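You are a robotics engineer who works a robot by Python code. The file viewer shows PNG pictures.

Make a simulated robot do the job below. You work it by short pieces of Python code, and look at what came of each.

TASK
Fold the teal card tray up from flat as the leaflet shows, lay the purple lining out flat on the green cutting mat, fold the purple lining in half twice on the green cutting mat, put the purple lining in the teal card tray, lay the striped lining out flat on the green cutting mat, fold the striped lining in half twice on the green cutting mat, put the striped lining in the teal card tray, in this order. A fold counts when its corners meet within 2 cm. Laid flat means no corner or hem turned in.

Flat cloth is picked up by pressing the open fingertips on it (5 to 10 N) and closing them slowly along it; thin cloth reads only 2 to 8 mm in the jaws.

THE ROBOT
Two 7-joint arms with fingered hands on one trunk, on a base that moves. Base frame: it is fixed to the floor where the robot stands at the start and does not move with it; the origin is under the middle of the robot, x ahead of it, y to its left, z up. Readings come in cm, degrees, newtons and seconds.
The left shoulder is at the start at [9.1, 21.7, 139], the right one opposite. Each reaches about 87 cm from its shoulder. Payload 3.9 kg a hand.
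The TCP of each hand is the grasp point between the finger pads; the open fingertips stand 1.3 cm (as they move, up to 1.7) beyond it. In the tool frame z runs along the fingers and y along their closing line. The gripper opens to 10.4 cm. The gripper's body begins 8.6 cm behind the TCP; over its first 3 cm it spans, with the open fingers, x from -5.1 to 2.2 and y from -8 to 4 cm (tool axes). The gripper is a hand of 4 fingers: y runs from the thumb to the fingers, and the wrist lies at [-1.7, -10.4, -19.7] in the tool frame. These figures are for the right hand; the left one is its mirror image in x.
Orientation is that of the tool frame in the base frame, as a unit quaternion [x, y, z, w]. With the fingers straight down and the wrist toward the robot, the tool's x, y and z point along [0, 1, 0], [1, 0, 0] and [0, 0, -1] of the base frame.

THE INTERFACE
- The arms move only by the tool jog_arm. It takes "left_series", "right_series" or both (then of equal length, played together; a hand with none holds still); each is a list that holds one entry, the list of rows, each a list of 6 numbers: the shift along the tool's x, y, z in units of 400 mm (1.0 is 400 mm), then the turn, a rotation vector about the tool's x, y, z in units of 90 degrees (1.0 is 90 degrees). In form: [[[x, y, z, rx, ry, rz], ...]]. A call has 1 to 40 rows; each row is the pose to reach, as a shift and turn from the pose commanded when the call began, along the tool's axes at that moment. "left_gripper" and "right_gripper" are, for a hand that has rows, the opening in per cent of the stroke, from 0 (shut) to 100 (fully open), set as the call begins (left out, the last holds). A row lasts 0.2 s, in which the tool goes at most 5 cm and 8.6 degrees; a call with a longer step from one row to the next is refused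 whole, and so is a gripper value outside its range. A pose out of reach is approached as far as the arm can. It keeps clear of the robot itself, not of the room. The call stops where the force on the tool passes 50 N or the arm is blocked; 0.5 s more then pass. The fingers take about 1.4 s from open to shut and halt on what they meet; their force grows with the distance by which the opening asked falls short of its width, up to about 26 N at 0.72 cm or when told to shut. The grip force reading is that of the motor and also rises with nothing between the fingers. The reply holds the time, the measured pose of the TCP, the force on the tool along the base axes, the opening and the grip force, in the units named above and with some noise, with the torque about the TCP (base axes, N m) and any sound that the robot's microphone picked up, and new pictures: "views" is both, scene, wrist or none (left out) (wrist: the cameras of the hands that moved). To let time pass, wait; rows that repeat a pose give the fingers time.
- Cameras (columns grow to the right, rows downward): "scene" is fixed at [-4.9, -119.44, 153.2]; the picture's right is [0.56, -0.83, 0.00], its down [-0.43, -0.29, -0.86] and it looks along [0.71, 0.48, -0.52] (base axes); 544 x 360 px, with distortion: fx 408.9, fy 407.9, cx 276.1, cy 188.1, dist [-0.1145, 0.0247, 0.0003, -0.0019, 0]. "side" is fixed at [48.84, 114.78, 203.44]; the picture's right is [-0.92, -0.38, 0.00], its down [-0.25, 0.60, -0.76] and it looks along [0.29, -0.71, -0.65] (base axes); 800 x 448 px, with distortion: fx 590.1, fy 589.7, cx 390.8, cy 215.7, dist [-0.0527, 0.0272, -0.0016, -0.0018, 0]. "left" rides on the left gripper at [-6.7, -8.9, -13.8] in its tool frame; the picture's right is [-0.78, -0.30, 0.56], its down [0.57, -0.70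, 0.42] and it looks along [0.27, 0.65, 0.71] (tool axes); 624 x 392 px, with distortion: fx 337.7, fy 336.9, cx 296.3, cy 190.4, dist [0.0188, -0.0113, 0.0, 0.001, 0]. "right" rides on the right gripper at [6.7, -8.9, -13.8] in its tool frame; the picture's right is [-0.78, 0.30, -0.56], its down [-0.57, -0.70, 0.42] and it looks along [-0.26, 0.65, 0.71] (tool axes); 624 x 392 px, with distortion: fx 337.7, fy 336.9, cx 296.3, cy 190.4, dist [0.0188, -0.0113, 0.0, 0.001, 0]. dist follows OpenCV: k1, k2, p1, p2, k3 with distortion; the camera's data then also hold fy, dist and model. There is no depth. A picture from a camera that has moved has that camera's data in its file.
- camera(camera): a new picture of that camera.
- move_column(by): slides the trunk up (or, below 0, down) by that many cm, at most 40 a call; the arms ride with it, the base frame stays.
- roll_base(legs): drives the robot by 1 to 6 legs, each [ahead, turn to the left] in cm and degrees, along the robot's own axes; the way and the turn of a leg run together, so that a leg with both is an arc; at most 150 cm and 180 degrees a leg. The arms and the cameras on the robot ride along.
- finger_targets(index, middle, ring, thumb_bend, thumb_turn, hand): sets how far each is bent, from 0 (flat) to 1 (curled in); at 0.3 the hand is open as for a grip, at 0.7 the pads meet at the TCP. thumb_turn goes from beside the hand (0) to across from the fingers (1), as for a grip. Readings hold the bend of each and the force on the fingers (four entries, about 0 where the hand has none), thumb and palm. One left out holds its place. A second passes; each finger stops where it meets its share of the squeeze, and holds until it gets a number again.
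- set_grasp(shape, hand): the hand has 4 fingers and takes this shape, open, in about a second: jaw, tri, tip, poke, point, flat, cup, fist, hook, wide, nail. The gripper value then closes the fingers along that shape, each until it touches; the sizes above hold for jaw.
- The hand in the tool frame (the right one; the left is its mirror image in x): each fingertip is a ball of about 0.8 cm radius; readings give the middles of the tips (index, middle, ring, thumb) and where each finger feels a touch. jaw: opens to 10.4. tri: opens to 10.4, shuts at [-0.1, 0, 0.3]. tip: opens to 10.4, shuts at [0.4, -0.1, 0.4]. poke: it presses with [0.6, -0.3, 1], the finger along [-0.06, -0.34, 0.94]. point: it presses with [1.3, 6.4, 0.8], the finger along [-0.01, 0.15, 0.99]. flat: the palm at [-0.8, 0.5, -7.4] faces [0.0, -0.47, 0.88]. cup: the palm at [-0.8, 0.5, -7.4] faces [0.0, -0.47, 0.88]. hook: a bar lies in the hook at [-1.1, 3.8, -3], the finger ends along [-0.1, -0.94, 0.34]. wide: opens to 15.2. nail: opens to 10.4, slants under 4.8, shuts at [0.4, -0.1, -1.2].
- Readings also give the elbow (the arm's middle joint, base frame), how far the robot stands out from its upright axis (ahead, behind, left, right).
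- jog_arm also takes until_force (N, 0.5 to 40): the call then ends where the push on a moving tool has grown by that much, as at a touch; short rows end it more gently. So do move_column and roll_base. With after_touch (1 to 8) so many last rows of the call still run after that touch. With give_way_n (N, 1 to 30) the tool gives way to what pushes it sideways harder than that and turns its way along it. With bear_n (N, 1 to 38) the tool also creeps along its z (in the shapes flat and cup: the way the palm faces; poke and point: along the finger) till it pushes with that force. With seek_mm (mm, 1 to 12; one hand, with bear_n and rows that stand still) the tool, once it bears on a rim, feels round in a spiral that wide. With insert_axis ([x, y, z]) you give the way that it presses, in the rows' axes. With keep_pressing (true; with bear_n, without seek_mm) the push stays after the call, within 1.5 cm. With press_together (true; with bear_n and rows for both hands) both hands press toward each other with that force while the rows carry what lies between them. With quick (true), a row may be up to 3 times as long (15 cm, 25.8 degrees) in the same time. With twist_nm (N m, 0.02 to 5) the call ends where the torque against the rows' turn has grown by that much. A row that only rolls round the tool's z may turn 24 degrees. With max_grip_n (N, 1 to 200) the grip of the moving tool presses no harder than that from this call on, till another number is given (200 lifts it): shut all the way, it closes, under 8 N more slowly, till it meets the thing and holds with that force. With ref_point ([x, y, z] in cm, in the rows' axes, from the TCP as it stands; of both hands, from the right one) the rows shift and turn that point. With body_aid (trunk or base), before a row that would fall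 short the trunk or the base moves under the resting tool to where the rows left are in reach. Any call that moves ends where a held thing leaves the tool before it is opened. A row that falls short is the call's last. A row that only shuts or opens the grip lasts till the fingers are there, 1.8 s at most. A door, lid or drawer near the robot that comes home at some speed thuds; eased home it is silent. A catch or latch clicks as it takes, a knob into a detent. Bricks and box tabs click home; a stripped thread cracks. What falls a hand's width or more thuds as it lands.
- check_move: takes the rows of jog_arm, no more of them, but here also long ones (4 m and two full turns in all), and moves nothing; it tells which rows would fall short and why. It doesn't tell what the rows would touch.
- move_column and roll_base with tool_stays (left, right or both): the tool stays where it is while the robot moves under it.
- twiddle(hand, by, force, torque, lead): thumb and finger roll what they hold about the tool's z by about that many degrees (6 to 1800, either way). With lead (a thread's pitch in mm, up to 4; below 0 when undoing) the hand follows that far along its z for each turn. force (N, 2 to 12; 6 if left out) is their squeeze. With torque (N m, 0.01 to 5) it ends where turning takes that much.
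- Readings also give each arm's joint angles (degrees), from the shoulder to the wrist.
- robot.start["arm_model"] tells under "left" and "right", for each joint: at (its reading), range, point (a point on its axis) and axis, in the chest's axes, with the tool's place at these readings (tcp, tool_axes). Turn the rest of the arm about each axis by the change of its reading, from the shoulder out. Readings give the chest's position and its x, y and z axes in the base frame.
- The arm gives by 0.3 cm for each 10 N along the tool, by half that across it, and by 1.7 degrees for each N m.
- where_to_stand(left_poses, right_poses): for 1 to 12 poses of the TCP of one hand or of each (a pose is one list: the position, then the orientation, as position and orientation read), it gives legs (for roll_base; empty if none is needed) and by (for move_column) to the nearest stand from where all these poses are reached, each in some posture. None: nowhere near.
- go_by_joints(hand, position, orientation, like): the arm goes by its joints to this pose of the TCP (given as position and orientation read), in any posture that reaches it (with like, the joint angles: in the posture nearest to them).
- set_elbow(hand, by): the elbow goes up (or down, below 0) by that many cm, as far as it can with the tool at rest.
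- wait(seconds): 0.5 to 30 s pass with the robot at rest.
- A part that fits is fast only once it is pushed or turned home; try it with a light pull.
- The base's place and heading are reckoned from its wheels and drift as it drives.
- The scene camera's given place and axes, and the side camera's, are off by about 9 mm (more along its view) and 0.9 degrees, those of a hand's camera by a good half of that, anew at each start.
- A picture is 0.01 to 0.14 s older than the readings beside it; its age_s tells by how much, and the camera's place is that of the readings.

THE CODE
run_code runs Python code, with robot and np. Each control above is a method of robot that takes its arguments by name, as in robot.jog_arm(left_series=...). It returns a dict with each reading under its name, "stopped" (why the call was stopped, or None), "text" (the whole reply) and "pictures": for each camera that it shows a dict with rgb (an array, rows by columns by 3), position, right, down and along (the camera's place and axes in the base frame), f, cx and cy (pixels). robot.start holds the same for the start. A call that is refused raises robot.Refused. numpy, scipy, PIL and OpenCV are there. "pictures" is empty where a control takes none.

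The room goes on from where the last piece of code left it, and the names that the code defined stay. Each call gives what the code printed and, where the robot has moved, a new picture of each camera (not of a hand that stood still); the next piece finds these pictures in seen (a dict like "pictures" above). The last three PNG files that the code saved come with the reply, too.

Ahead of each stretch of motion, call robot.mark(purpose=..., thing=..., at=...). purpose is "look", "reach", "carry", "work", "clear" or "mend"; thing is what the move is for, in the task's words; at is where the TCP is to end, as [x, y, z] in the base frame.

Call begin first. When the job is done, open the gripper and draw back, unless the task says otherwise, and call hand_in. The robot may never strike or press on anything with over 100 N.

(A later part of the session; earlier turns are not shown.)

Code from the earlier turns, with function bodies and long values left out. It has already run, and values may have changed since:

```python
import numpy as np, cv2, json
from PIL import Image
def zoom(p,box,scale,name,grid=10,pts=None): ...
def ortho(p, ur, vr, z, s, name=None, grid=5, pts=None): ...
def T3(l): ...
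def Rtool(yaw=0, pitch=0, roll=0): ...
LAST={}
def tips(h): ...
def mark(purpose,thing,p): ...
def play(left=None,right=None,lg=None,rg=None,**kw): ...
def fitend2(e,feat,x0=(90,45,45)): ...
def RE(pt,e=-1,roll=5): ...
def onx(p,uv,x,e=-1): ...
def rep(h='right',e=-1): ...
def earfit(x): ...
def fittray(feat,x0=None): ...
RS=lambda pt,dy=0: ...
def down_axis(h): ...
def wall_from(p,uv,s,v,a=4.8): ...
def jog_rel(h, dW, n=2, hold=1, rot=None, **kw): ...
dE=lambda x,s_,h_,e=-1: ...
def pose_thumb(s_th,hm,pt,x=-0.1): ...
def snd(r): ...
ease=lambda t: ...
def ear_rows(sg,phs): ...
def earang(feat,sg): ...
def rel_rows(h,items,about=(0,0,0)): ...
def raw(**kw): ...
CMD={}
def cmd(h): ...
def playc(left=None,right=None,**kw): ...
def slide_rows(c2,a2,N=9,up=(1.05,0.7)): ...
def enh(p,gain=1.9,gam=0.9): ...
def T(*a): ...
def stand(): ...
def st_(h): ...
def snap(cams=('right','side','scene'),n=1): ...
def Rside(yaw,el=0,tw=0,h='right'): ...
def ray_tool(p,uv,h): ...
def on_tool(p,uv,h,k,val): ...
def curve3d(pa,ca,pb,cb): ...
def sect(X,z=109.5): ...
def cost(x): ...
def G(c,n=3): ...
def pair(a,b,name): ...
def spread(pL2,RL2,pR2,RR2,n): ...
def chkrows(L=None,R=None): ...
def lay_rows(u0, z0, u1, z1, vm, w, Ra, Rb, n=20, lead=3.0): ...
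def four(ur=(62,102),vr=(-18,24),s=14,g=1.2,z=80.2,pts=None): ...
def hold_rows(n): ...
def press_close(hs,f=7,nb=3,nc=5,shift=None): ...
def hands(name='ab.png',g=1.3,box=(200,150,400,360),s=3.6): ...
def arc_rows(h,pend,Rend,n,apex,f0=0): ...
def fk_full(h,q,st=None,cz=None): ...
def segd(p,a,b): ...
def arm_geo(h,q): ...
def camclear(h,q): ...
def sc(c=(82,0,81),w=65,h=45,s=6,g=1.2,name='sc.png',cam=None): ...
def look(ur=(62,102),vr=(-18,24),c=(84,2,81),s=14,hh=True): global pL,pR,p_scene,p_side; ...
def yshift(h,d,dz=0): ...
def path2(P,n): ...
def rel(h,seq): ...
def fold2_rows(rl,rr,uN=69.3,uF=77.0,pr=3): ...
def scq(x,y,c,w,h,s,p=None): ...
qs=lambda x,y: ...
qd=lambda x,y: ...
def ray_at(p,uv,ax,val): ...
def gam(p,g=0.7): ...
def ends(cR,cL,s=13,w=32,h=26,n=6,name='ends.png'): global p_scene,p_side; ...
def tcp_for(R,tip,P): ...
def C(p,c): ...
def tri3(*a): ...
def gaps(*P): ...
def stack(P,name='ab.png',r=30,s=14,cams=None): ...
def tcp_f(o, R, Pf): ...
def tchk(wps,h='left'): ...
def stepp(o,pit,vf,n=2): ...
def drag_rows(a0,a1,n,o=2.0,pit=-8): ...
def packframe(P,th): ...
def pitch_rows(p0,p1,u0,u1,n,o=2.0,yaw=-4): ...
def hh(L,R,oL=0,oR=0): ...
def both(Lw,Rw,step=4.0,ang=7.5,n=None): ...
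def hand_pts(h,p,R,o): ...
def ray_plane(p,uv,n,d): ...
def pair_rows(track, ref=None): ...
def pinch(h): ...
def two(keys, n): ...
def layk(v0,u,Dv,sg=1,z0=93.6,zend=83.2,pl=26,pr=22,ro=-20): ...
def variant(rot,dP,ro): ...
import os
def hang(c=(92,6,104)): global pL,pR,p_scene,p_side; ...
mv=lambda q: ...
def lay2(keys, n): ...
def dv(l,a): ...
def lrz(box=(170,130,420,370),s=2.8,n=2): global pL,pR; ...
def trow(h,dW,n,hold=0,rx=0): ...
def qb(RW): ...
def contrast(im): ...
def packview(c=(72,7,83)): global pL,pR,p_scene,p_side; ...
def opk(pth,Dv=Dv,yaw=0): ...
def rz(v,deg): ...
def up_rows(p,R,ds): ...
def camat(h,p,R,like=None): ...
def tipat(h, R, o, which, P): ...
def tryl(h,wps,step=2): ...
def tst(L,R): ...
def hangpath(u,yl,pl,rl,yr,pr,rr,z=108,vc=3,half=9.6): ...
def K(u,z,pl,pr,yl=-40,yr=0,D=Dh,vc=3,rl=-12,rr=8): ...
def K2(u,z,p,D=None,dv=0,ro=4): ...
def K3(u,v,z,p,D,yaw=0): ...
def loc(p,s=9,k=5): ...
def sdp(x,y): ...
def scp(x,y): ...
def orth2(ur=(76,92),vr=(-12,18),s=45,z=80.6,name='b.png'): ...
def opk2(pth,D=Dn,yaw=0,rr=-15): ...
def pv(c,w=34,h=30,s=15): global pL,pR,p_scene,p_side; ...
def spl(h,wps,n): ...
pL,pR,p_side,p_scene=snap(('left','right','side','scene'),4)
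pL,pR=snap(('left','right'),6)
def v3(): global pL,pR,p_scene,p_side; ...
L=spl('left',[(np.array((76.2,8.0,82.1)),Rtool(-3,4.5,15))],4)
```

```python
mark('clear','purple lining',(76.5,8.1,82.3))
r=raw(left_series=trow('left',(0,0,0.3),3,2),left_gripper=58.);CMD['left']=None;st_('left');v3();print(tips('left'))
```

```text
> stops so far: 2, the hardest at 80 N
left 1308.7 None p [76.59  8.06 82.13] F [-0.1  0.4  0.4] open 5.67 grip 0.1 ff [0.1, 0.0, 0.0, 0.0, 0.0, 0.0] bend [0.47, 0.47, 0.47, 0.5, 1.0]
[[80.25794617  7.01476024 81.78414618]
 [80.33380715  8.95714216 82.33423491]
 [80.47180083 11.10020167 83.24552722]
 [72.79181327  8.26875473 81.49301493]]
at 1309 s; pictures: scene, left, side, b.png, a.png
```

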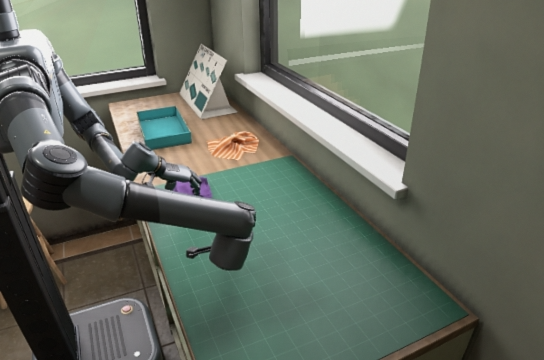

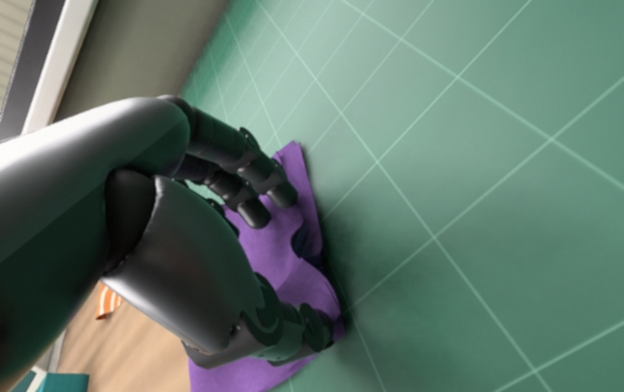

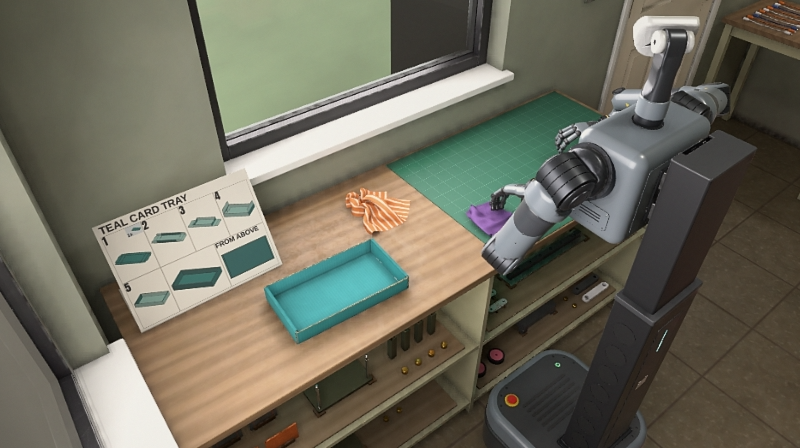

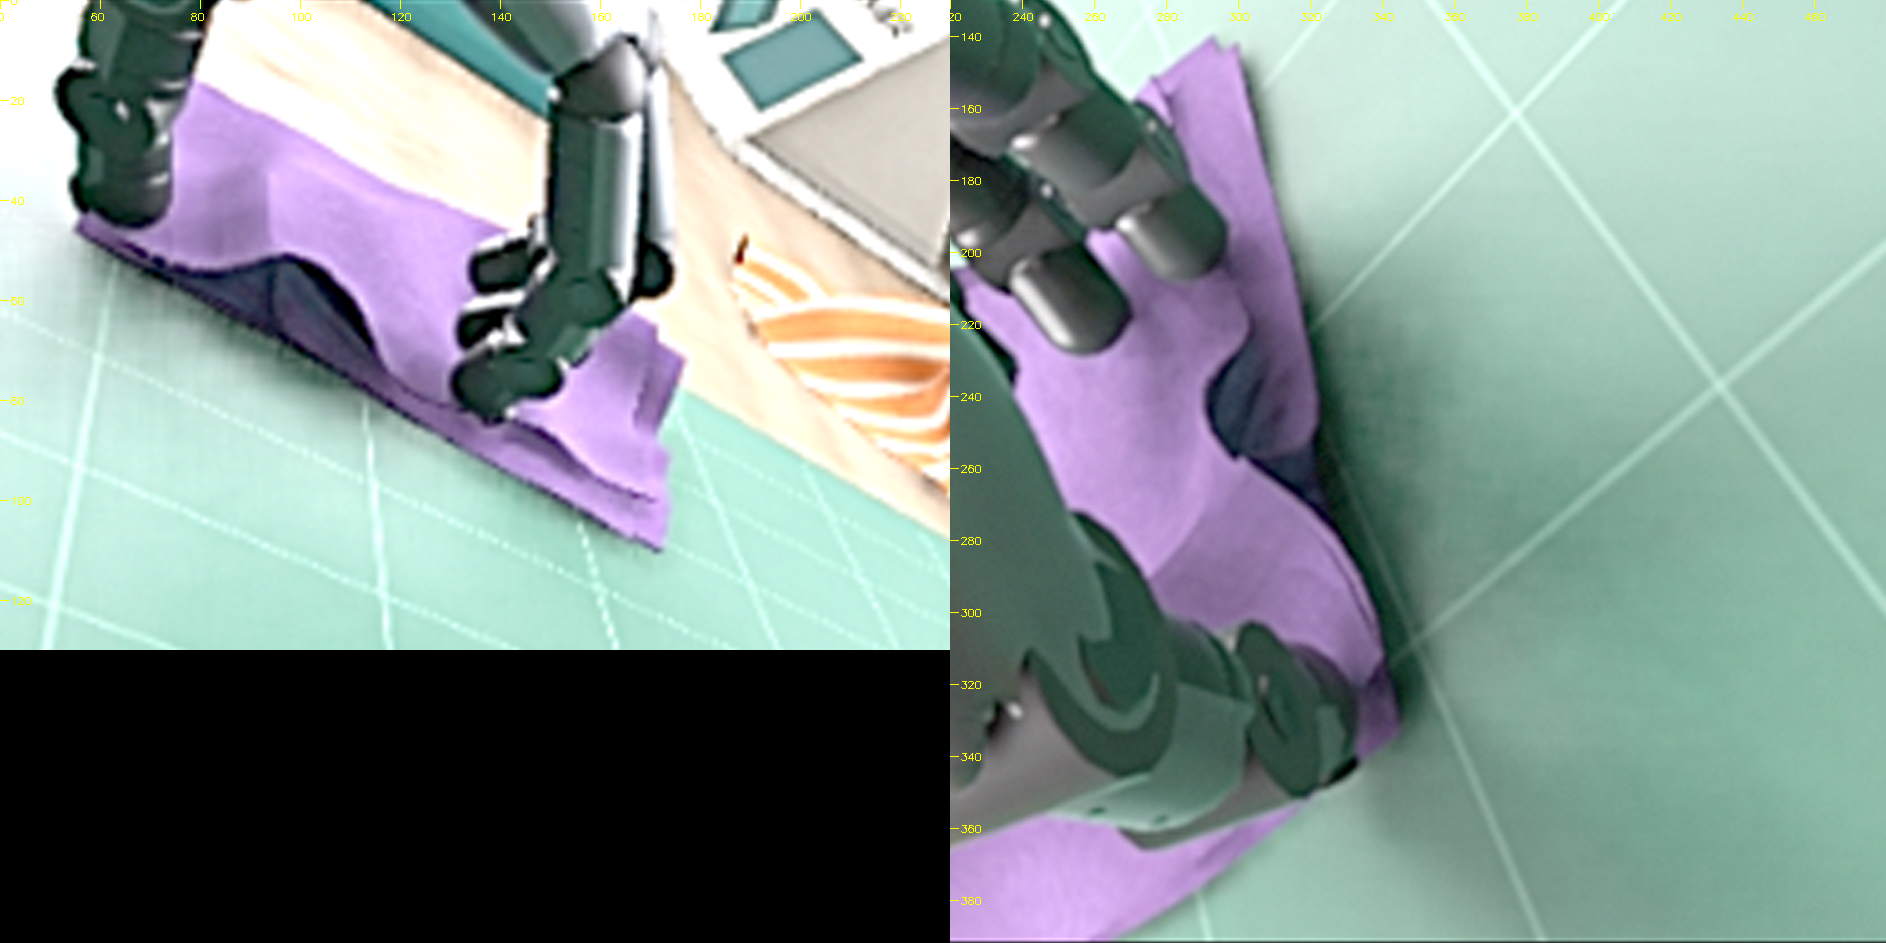

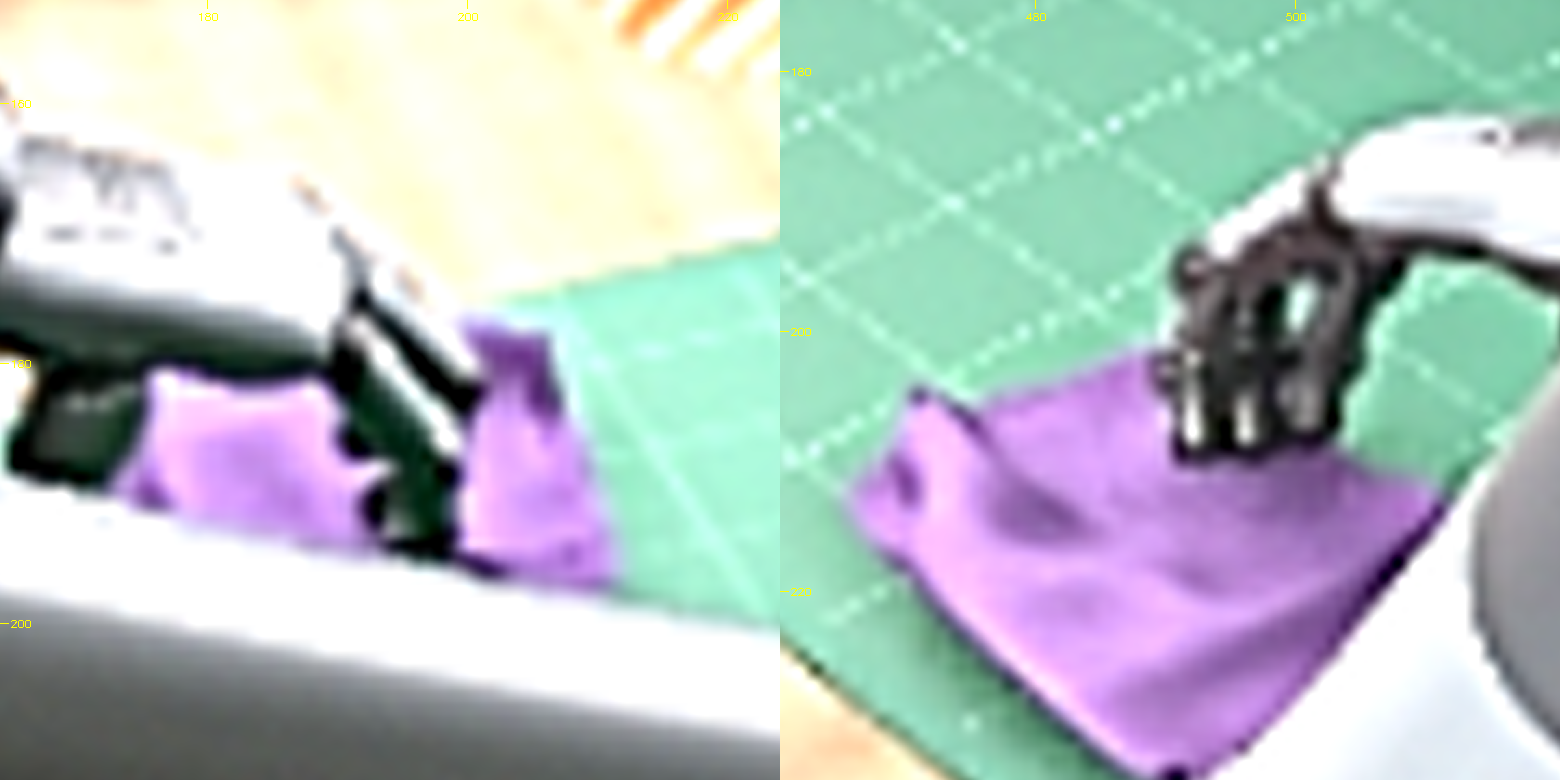

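```python
mark('clear','purple lining',(80,12,91))
L=spl('left',[(np.array((76.6,8.1,84.5)),Rtool(-3,4.5,15)),(np.array((80,12,91)),Rtool(-22,3,9))],8)
assert chkrows(L)
play(L,lg=50);st_('left');v3()
Image.fromarray(np.hstack([gam(enh(pL,1.2),.7)['rgb'],gam(enh(pR,1.4),.65)['rgb']])).resize((1872,588)).save('lr.png')
```

```text
> stops so far: 2, the hardest at 80 N
left 1310.8 None p [80.11 11.84 90.88] F [ 1.1 -0.1  0.2] open 5.17 grip 0.0 ff [0.0, 0.0, 0.1, 0.0, 0.0, 0.0] bend [0.5, 0.5, 0.5, 0.5, 1.0]
at 1311 s; pictures: scene, left, side, b.png, a.png, lr.png
```

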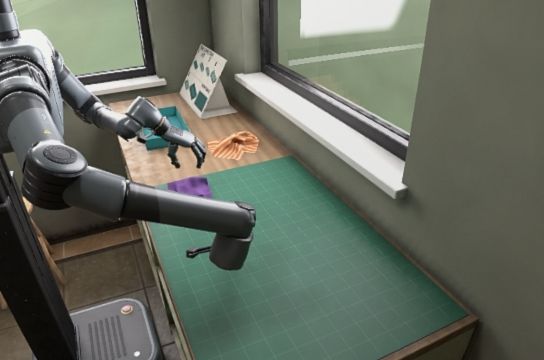

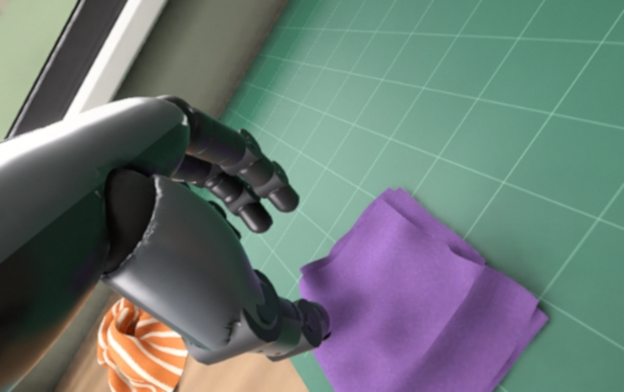

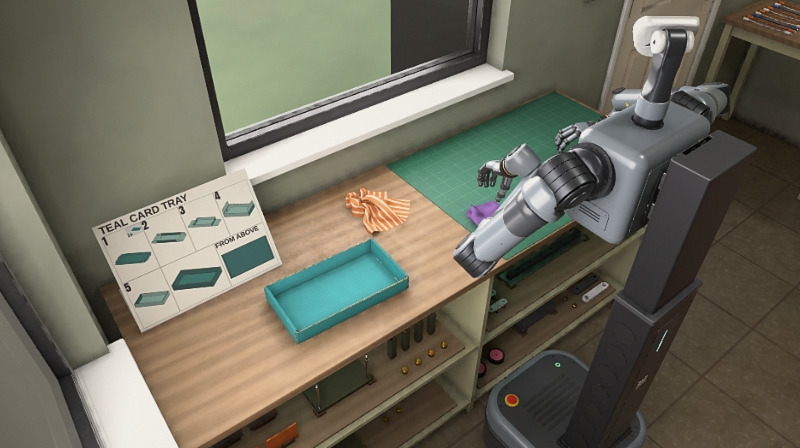

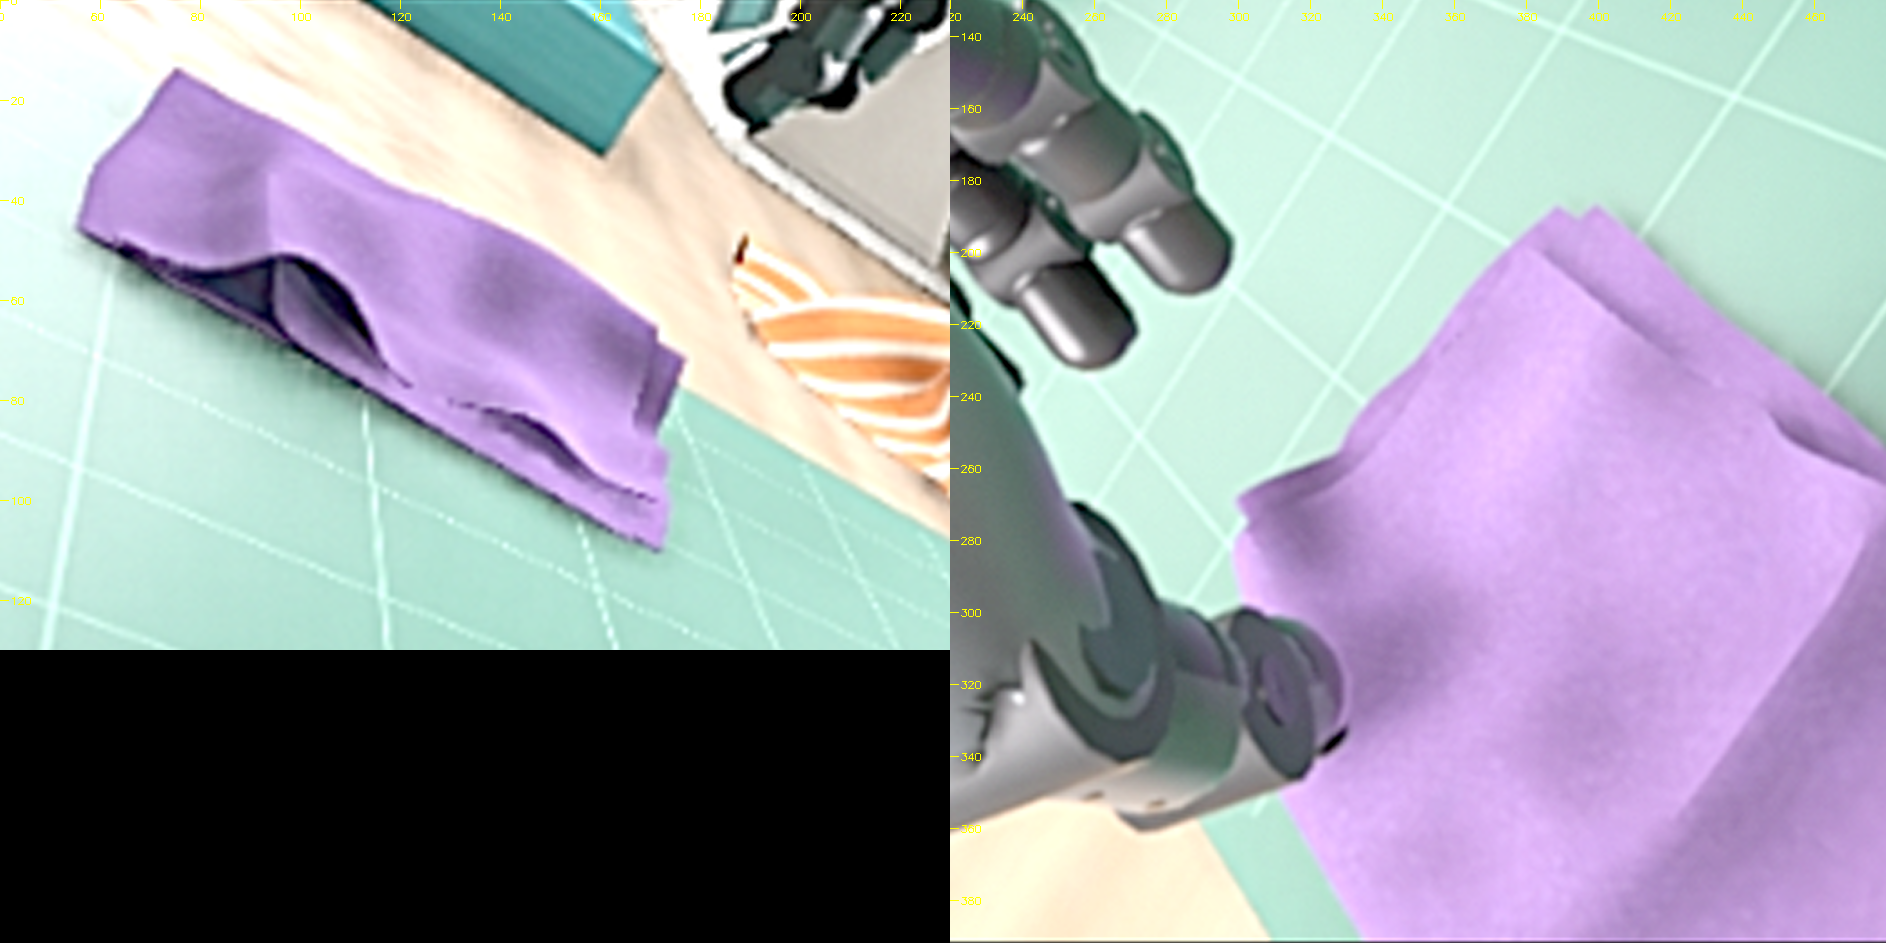

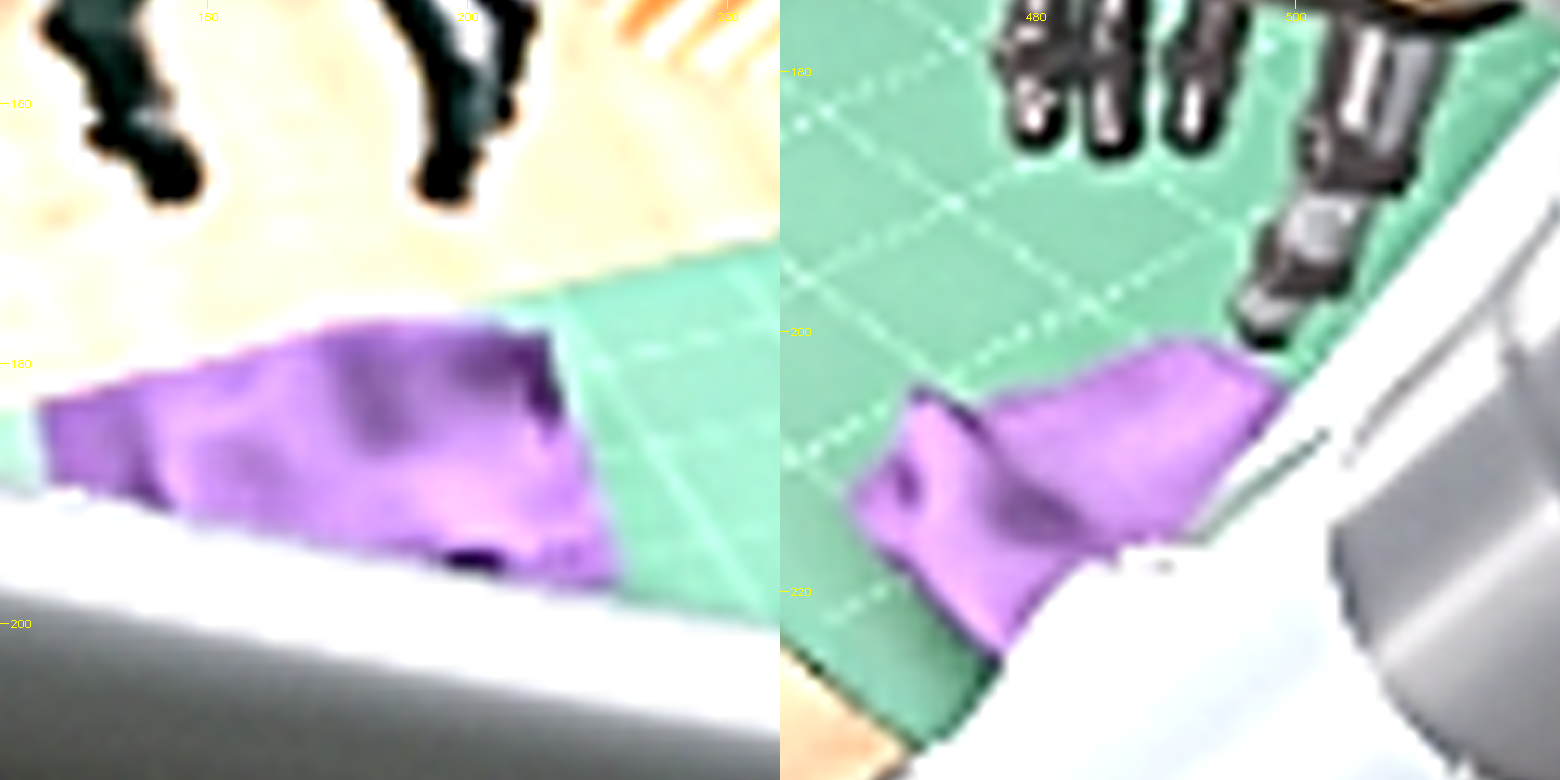

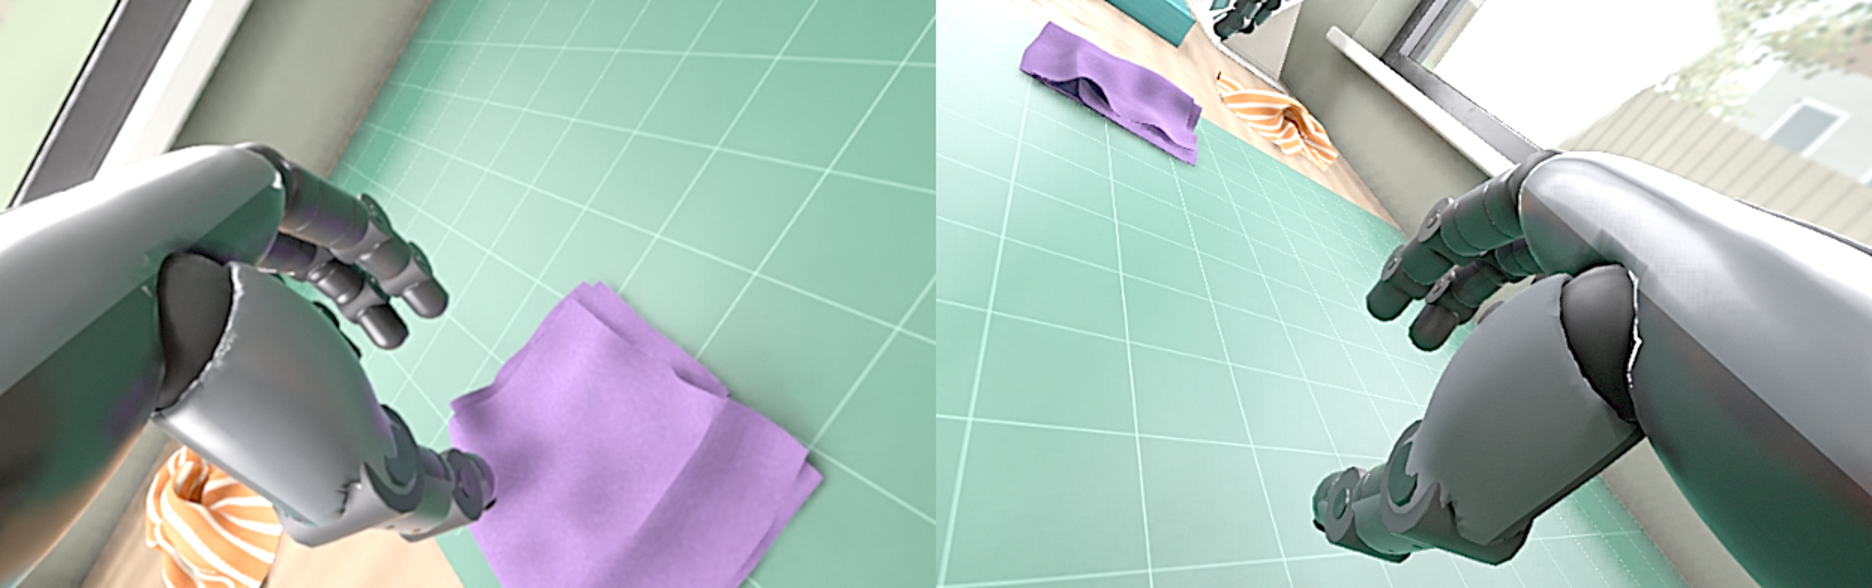

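```python
zoom(loc(pL,8,2.0),(360,170,430,240),11,'a_.png',10);zoom(loc(pL,8,2.0),(495,275,565,345),11,'b_.png',10);pair('a_.png','b_.png','b.png');os.remove('a_.png');os.remove('b_.png')
print('wing',T((pL,(380,198)),(pR,(171,99))))
print('low1',T((pL,(389,188)),(pR,(172,110))),'low2',T((pL,(399,188)),(pR,(166,108))))
print('near top',T((pL,(539,301)),(pR,(63,49))),'near low',T((pL,(549,320)),(pR,(55.5,46))))
ortho(gam(enh(pL,1.3),.7),(68,90),(2,24),80.7,36,'o.png',2)
```

```text
wing (array([84.9,  6.6, 81.1]), array([[-1.1, -0.8],
       [-0.9,  0.1]]))
low1 (array([85.4,  5.5, 80.2]), array([[-0.9, -0.6],
       [-0.7,  0.1]])) low2 (array([84.5,  5.2, 80.2]), array([[-0.6, -0.5],
       [-0.5,  0. ]]))
near top (array([73.1,  7.1, 80.4]), array([[-2.2, -1.4],
       [-1.3, -0.4]])) near low (array([72.4,  7.7, 80.1]), array([[-3.7, -2.3],
       [-2. , -0.7]]))
at 1311 s; pictures: b.png, o.png
```

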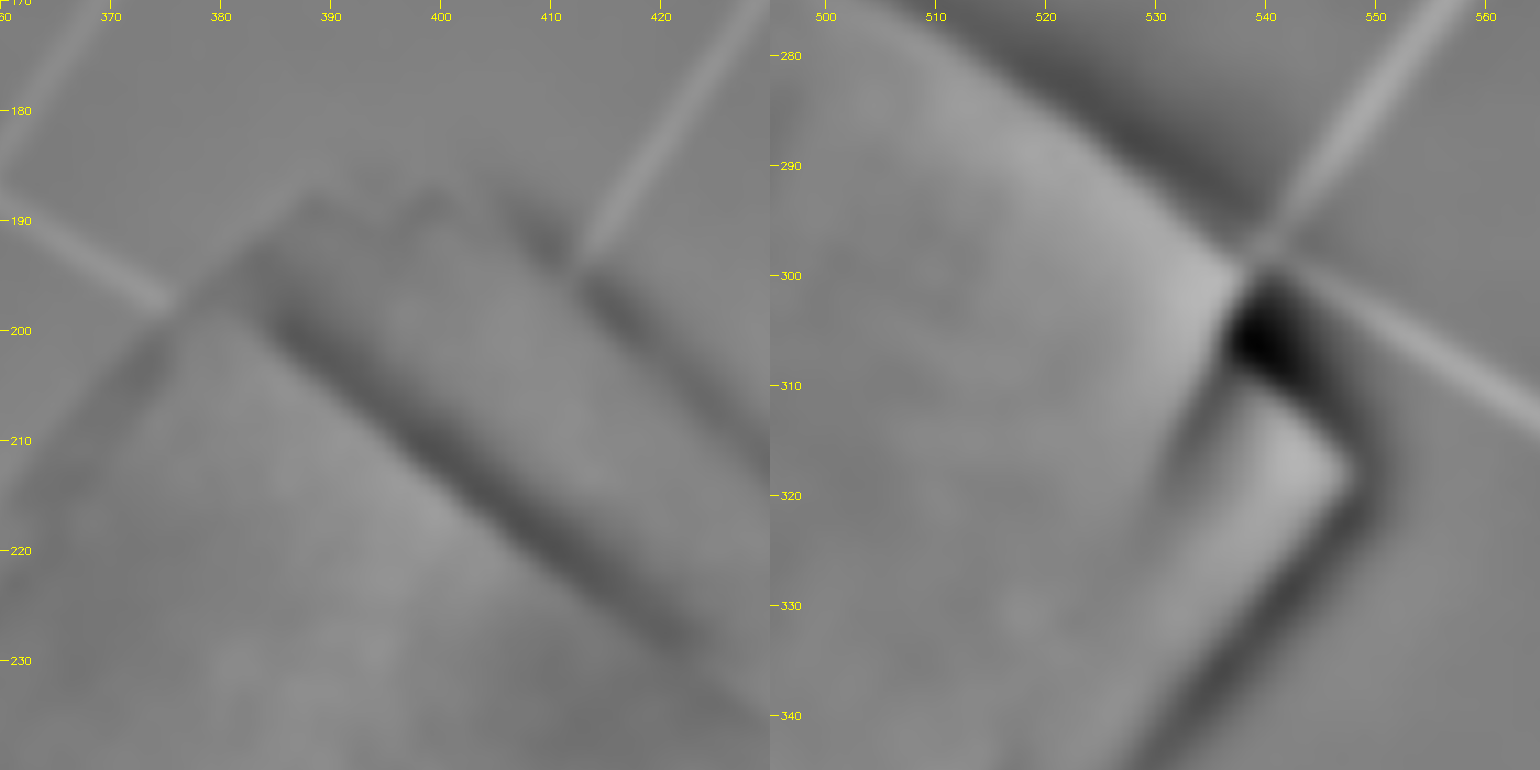

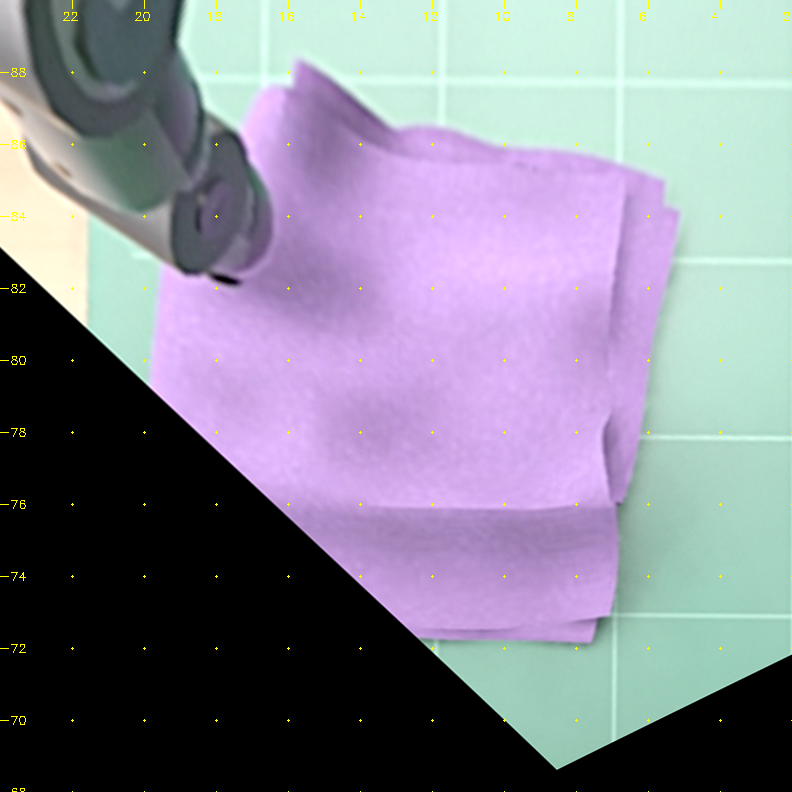

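```python
print(LAST['text'])
print({k:LAST[k] for k in LAST if k not in ('text',) and not k.startswith(('left','right'))})
print('nose far',T((pL,(300,268)),(pR,(176.5,71))))
zoom(gam(enh(p_scene,1.3),.6),(0,150,200,360),4.5,'a_.png',20);zoom(gam(enh(p_side,1.3),.6),(400,200,800,448),3,'b_.png',20);pair('a_.png','b_.png','b.png');os.remove('a_.png');os.remove('b_.png')
```

```text
time_s: 1310.8
left_position: [75.25, -29.93, 90.88]
left_orientation: [0.943, 0.322, 0.082, -0.001]
left_contact_force: [0.9, -0.6, 0.2]
left_wrist_torque: [0.01, 0.01, -0.02]
left_opening: 5.17
left_grip_force: 0.0
left_shape: jaw
left_bend: [0.5, 0.5, 0.5, 0.5, 1.0]
left_finger forces: [0.0, 0.0, 0.1, 0.0, 0.0, 0.0]
left_fingertips: [[-1.0, 3.47, 0.32], [1.04, 3.38, 0.47], [3.22, 3.39, -0.07], [-0.02, -3.4, 0.3]]
left_joint angles: [21.5, 29.8, -63.4, 119.0, -4.2, -80.2, 50.8]
left_elbow: [70.02, 12.25, 104.06]
right_position: [57.74, -64.39, 87.73]
right_orientation: [0.484, 0.836, 0.225, 0.128]
right_contact_force: [0.4, 0.1, 0.1]
right_wrist_torque: [-0.01, -0.03, 0.0]
right_opening: 5.71
right_grip_force: 0.0
right_shape: jaw
right_bend: [0.48, 0.48, 0.48, 0.48, 1.0]
right_finger forces: [0.0, 0.0, 0.0, 0.0, 0.0, 0.0]
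right_fingertips: [[0.97, 3.69, 0.39], [-1.14, 3.64, 0.35], [-3.32, 3.62, -0.04], [-0.06, -3.73, 0.36]]
right_joint angles: [10.4, 77.2, -34.4, 76.2, 160.8, -58.1, -107.3]
right_elbow: [21.54, -56.07, 120.62]
left joints allow a turn about the tool's z of: [250.0, -70.0]
trunk travel left (down, up): [-73.0, 21.0]
robot x, y, heading: [35.66, -6.57, -30.4]
stands out: [53.8, 24.4, 40.4, 61.6]
chest position: [35.96, -6.7, 127.8]
chest axes: [[0.862, -0.507, -0.0002], [0.507, 0.862, 0.0], [0.0002, -0.0001, 1.0]]
stops so far: 2, the hardest at 80 N
{'stopped': None, 'time_s': 1310.8, 'trunk travel left (down, up)': [-73.0, 21.0], 'robot x, y, heading': [35.66, -6.57, -30.4], 'stands out': [53.8, 24.4, 40.4, 61.6], 'chest position': [35.96, -6.7, 127.8], 'chest axes': [[0.862, -0.507, -0.0002], [0.507, 0.862, 0.0], [0.0002, -0.0001, 1.0]], 'stopped in row 8 (left hand)': "the force on the tool changed by as much as was asked; the commanded pose now lies on the row's line, as far along as the tool got", 'stopped in row 11 (right hand)': "the force on the tool changed by as much as was asked; the commanded pose now lies on the row's line, as far along as the tool got", 'stopped in row 7 (right hand)': "the force on the tool changed by as much as was asked; the commanded pose now lies on the row's line, as far along as the tool got", 'stopped in row 3 (left hand)': 'the held thing left the tool; the commanded pose is now the measured one', 'heard': 'click, click', 'stops so far': '2, the hardest at 80 N', 'stopped in row 12 (right hand)': 'the force on the tool passed its limit at 61 N (the readings are from after the stop); the commanded pose is now the measured one', 'cut short': 'leg 2', 'stopped in row 9 (left hand)': 'the force on the tool passed its limit at 80 N (the readings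 are from after the stop); the commanded pose is now the measured one', 'stopped in row 4 (right hand)': "the force on the tool changed by as much as was asked; the commanded pose now lies on the row's line, as far along as the tool got", 'stopped in row 6 (right hand)': "the force on the tool changed by as much as was asked; the commanded pose now lies on the row's line, as far along as the tool got", 'stopped in row 3 (right hand)': 'the held thing left the tool; the commanded pose is now the measured one'}
nose far (array([86.6, 15. , 82.6]), array([[-0.3, -0.3],
       [-0.2,  0. ]]))
at 1311 s; pictures: none, as the robot has not moved
```

View /workdir/runs/start0/b.png

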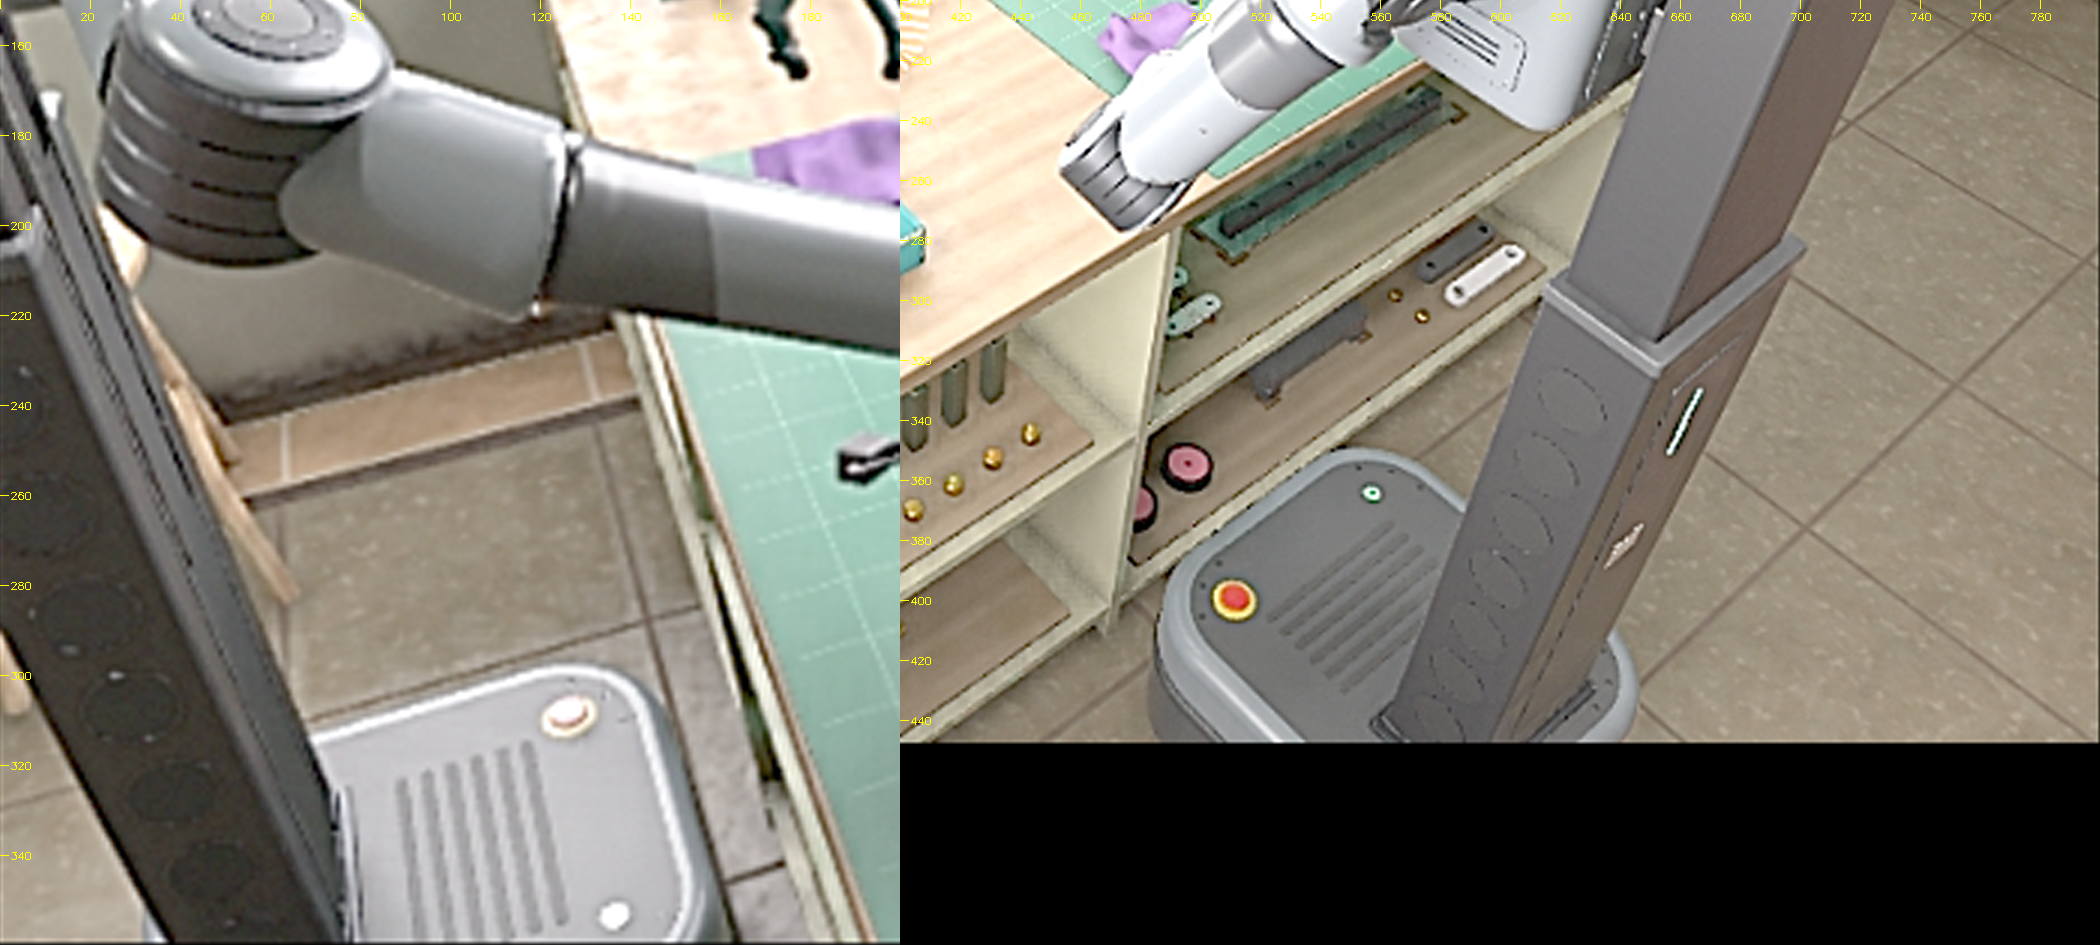

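```python
print('stool foot',ray_at(p_scene,(65,283),2,0),ray_at(p_scene,(3,308),2,0),'wall base',ray_at(p_scene,(56,261),2,0),ray_at(p_scene,(140,239),2,0))
print('stool seat', ray_at(p_scene,(30,208),2,62), ray_at(p_scene,(30,208),2,45))
for uv in [(485,415),(487,390),(520,362),(552,349),(575,357),(640,420),(645,435)]:
    print(uv,ray_at(p_side,uv,2,22),ray_at(p_side,uv,2,28))
for uv in [(70,312),(120,297),(140,302),(152,325),(158,350)]:
    print(uv,ray_at(p_scene,uv,2,22),ray_at(p_scene,uv,2,28))
print('table foot',ray_at(p_side,(470,412),2,0),ray_at(p_scene,(180,358),2,0))
print(T((p_scene,(126.5,309)),(p_side,(511.5,400))),T((p_scene,(136.5,353.5)),(p_side,(557.5,364.5))))
print('sill',ray_at(p_scene,(165,82),2,97),ray_at(p_scene,(85,93),2,97),T((p_scene,(166,83)),(p_side,(122,340))))
```

```text
stool foot [19.7 81.3  0. ] [-11.2  75.5   0. ] wall base [ 15.6 102.7   0. ] [ 64.  102.2   0. ]
stool seat [21.7 58.6 62. ] [15.6 89.3 45. ]
(485, 415) [51.  33.7 22. ] [48.8 36.7 28. ]
(487, 390) [57.6 26.2 22. ] [55.2 29.5 28. ]
(520, 362) [58.7  8.3 22. ] [56.2 12.1 28. ]
(552, 349) [55.3 -5.5 22. ] [53.  -1.3 28. ]
(575, 357) [47.5 -9.5 22. ] [45.5 -5.1 28. ]
(640, 420) [16.8 -6.5 22. ] [15.8 -2.2 28. ]
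(645, 435) [12.5 -3.1 22. ] [11.6  1.1 28. ]
(70, 312) [26.  34.8 22. ] [27.3 28.4 28. ]
(120, 297) [47.1 34.8 22. ] [47.4 28.3 28. ]
(140, 302) [54.6 28.1 22. ] [54.6 22.  28. ]
(152, 325) [56.7 13.4 22. ] [56.6  8.  28. ]
(158, 350) [56.2  0.4 22. ] [56.1 -4.5 28. ]
table foot [63.4 26.4  0. ] [64.2 10.1  0. ]
(array([48.6, 23.8, 24.6]), array([[-0.2,  0.1],
       [-0.2, -0.2]])) (array([48.5,  0. , 24.6]), array([[-0.1,  0. ],
       [-0.1, -0. ]]))
sill [89.7 85.6 97. ] [53.7 87.9 97. ] (array([ 97. , 122.4,  85.8]), array([[ 0.3, -0.4],
       [ 0.6,  1. ]]))
at 1311 s; pictures: none, as the robot has not moved
```

```python
print('near nose',T((pR,(75.5,14)),(p_scene,(167,183))), 'sill',ray_at(p_side,(122,340),2,97),ray_at(p_side,(122,340),2,90))
def opp(c,yaw,D=8.2,lean=0,rr=-15):
    d=np.array([np.cos(np.radians(yaw)),np.sin(np.radians(yaw)),0])*D/2;c=np.array(c,float)
    return (c+d,Rtool(-90+yaw,0.5+lean,0)),(c-d,Rtool(90+yaw,3-lean,rr))
l,r_=opp((79.1,13.0,85.5),-6)
for h,(p,R) in (('left',l),('right',r_)):
    print(h,[np.round(p+R.apply(t),2) for t in ([(-1,3.45,.35),(1.05,3.4,.45),(3.2,3.4,-.07),(0,-3.4,.3)] if h=='left' else [(1,3.45,.35),(-1.1,3.4,.4),(-3.3,3.4,-.05),(0,-3.4,.33)])])
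Lw=[(np.array((84,14,90.5)),Rtool(-70,1,2)),(l[0]+(0.5,0,2),l[1]),l]
Rw=[(np.array((76,-8,89)),Rtool(76,14,-10)),(r_[0]+(-0.8,-3,1.5),r_[1]),r_]
L,R=spl('left',Lw,18),spl('right',Rw,18)
print(chkrows(L,R),hh(L,R,5.2,5.2))
```

```text
near nose (array([73.6, 19.5, 81.2]), array([[-2.2, -0.9],
       [ 0.7, -0.3]])) sill [ 86.7 122.6  97. ] [ 93.4 122.5  90. ]
left [array([81.82,  9.24, 85.18]), array([83.87,  9.08, 85.08]), array([86.  ,  8.86, 85.6 ]), array([83.53, 15.95, 85.17])]
right [array([74.52, 16.98, 85.08]), array([76.54, 16.69, 85.58]), array([78.53, 16.43, 86.58]), array([74.75, 10.06, 85.  ])]
True [(29.3, 3, 1), (27.7, 3, 2), (25.9, 3, 2), (24.0, 3, 3), (22.0, 3, 3), (19.8, 3, 3), (17.5, 3, 11), (15.0, 3, 19), (12.3, 3, 19), (9.6, 3, 19), (7.1, 3, 19), (4.9, 3, 19), (3.5, 3, 19), (3.3, 1, 17), (3.6, 0, 16), (4.3, 7, 23), (3.9, 24, 16), (2.9, 29, 19)]
at 1311 s; pictures: scene, side
```

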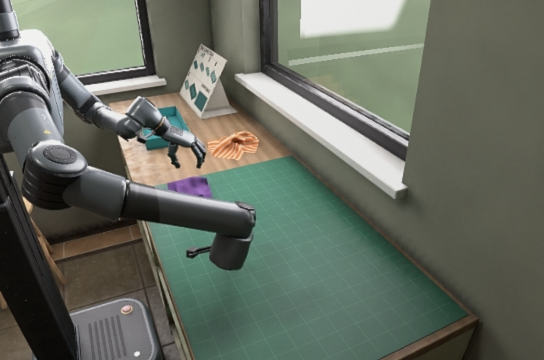

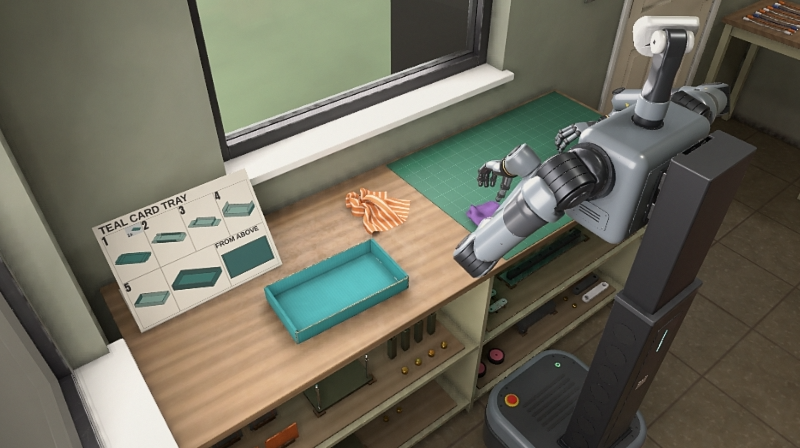

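```python
l,r_=opp((79.1,13.0,84.6),-6)
Lw=[(np.array((84.3,14,90.5)),Rtool(-70,1,2)),(l[0]+(0.7,0,2.5),l[1]),l]
Rw=[(np.array((75.5,-8,89)),Rtool(76,14,-10)),(r_[0]+(-0.9,-3,2),r_[1]),r_]
L,R=spl('left',Lw,18),spl('right',Rw,18)
assert chkrows(L,R) and min(hh(L,R,5.2,5.2))[0]>2.5
mark('reach','purple lining',(79.1,13,81.9))
play(L,R,lg=50,rg=50);st_('left');st_('right');print(tips('left'),tips('right'));pv((80,13,83),w=30,h=24)
```

```text
> stops so far: 2, the hardest at 80 N
left 1315.0 None p [83.12 12.62 84.78] F [0.1 0.5 0.3] open 5.2 grip 0.1 ff [0.1, 0.0, 0.1, 0.0, 0.1, 0.1] bend [0.5, 0.5, 0.5, 0.5, 1.0]
right 1315.0 None p [74.78 13.32 84.75] F [-0.7 -0.2  0.4] open 5.18 grip 0.1 ff [0.1, 0.1, 0.1, 0.0, 0.0, 0.0] bend [0.5, 0.5, 0.5, 0.5, 1.0]
[[81.77678989  9.26499963 84.46793735]
 [83.81587084  9.14818688 84.32404976]
 [85.98221513  8.92016796 84.87091337]
 [83.44495689 16.0010903  84.46909316]] [[74.27896295 16.76267811 84.28261999]
 [76.29118277 16.60340188 84.94654956]
 [78.14796414 16.37326049 85.73261438]
 [74.46252983  9.83861286 84.2937418 ]]
at 1315 s; pictures: scene, right, left, side, sc.png, lr.png
```

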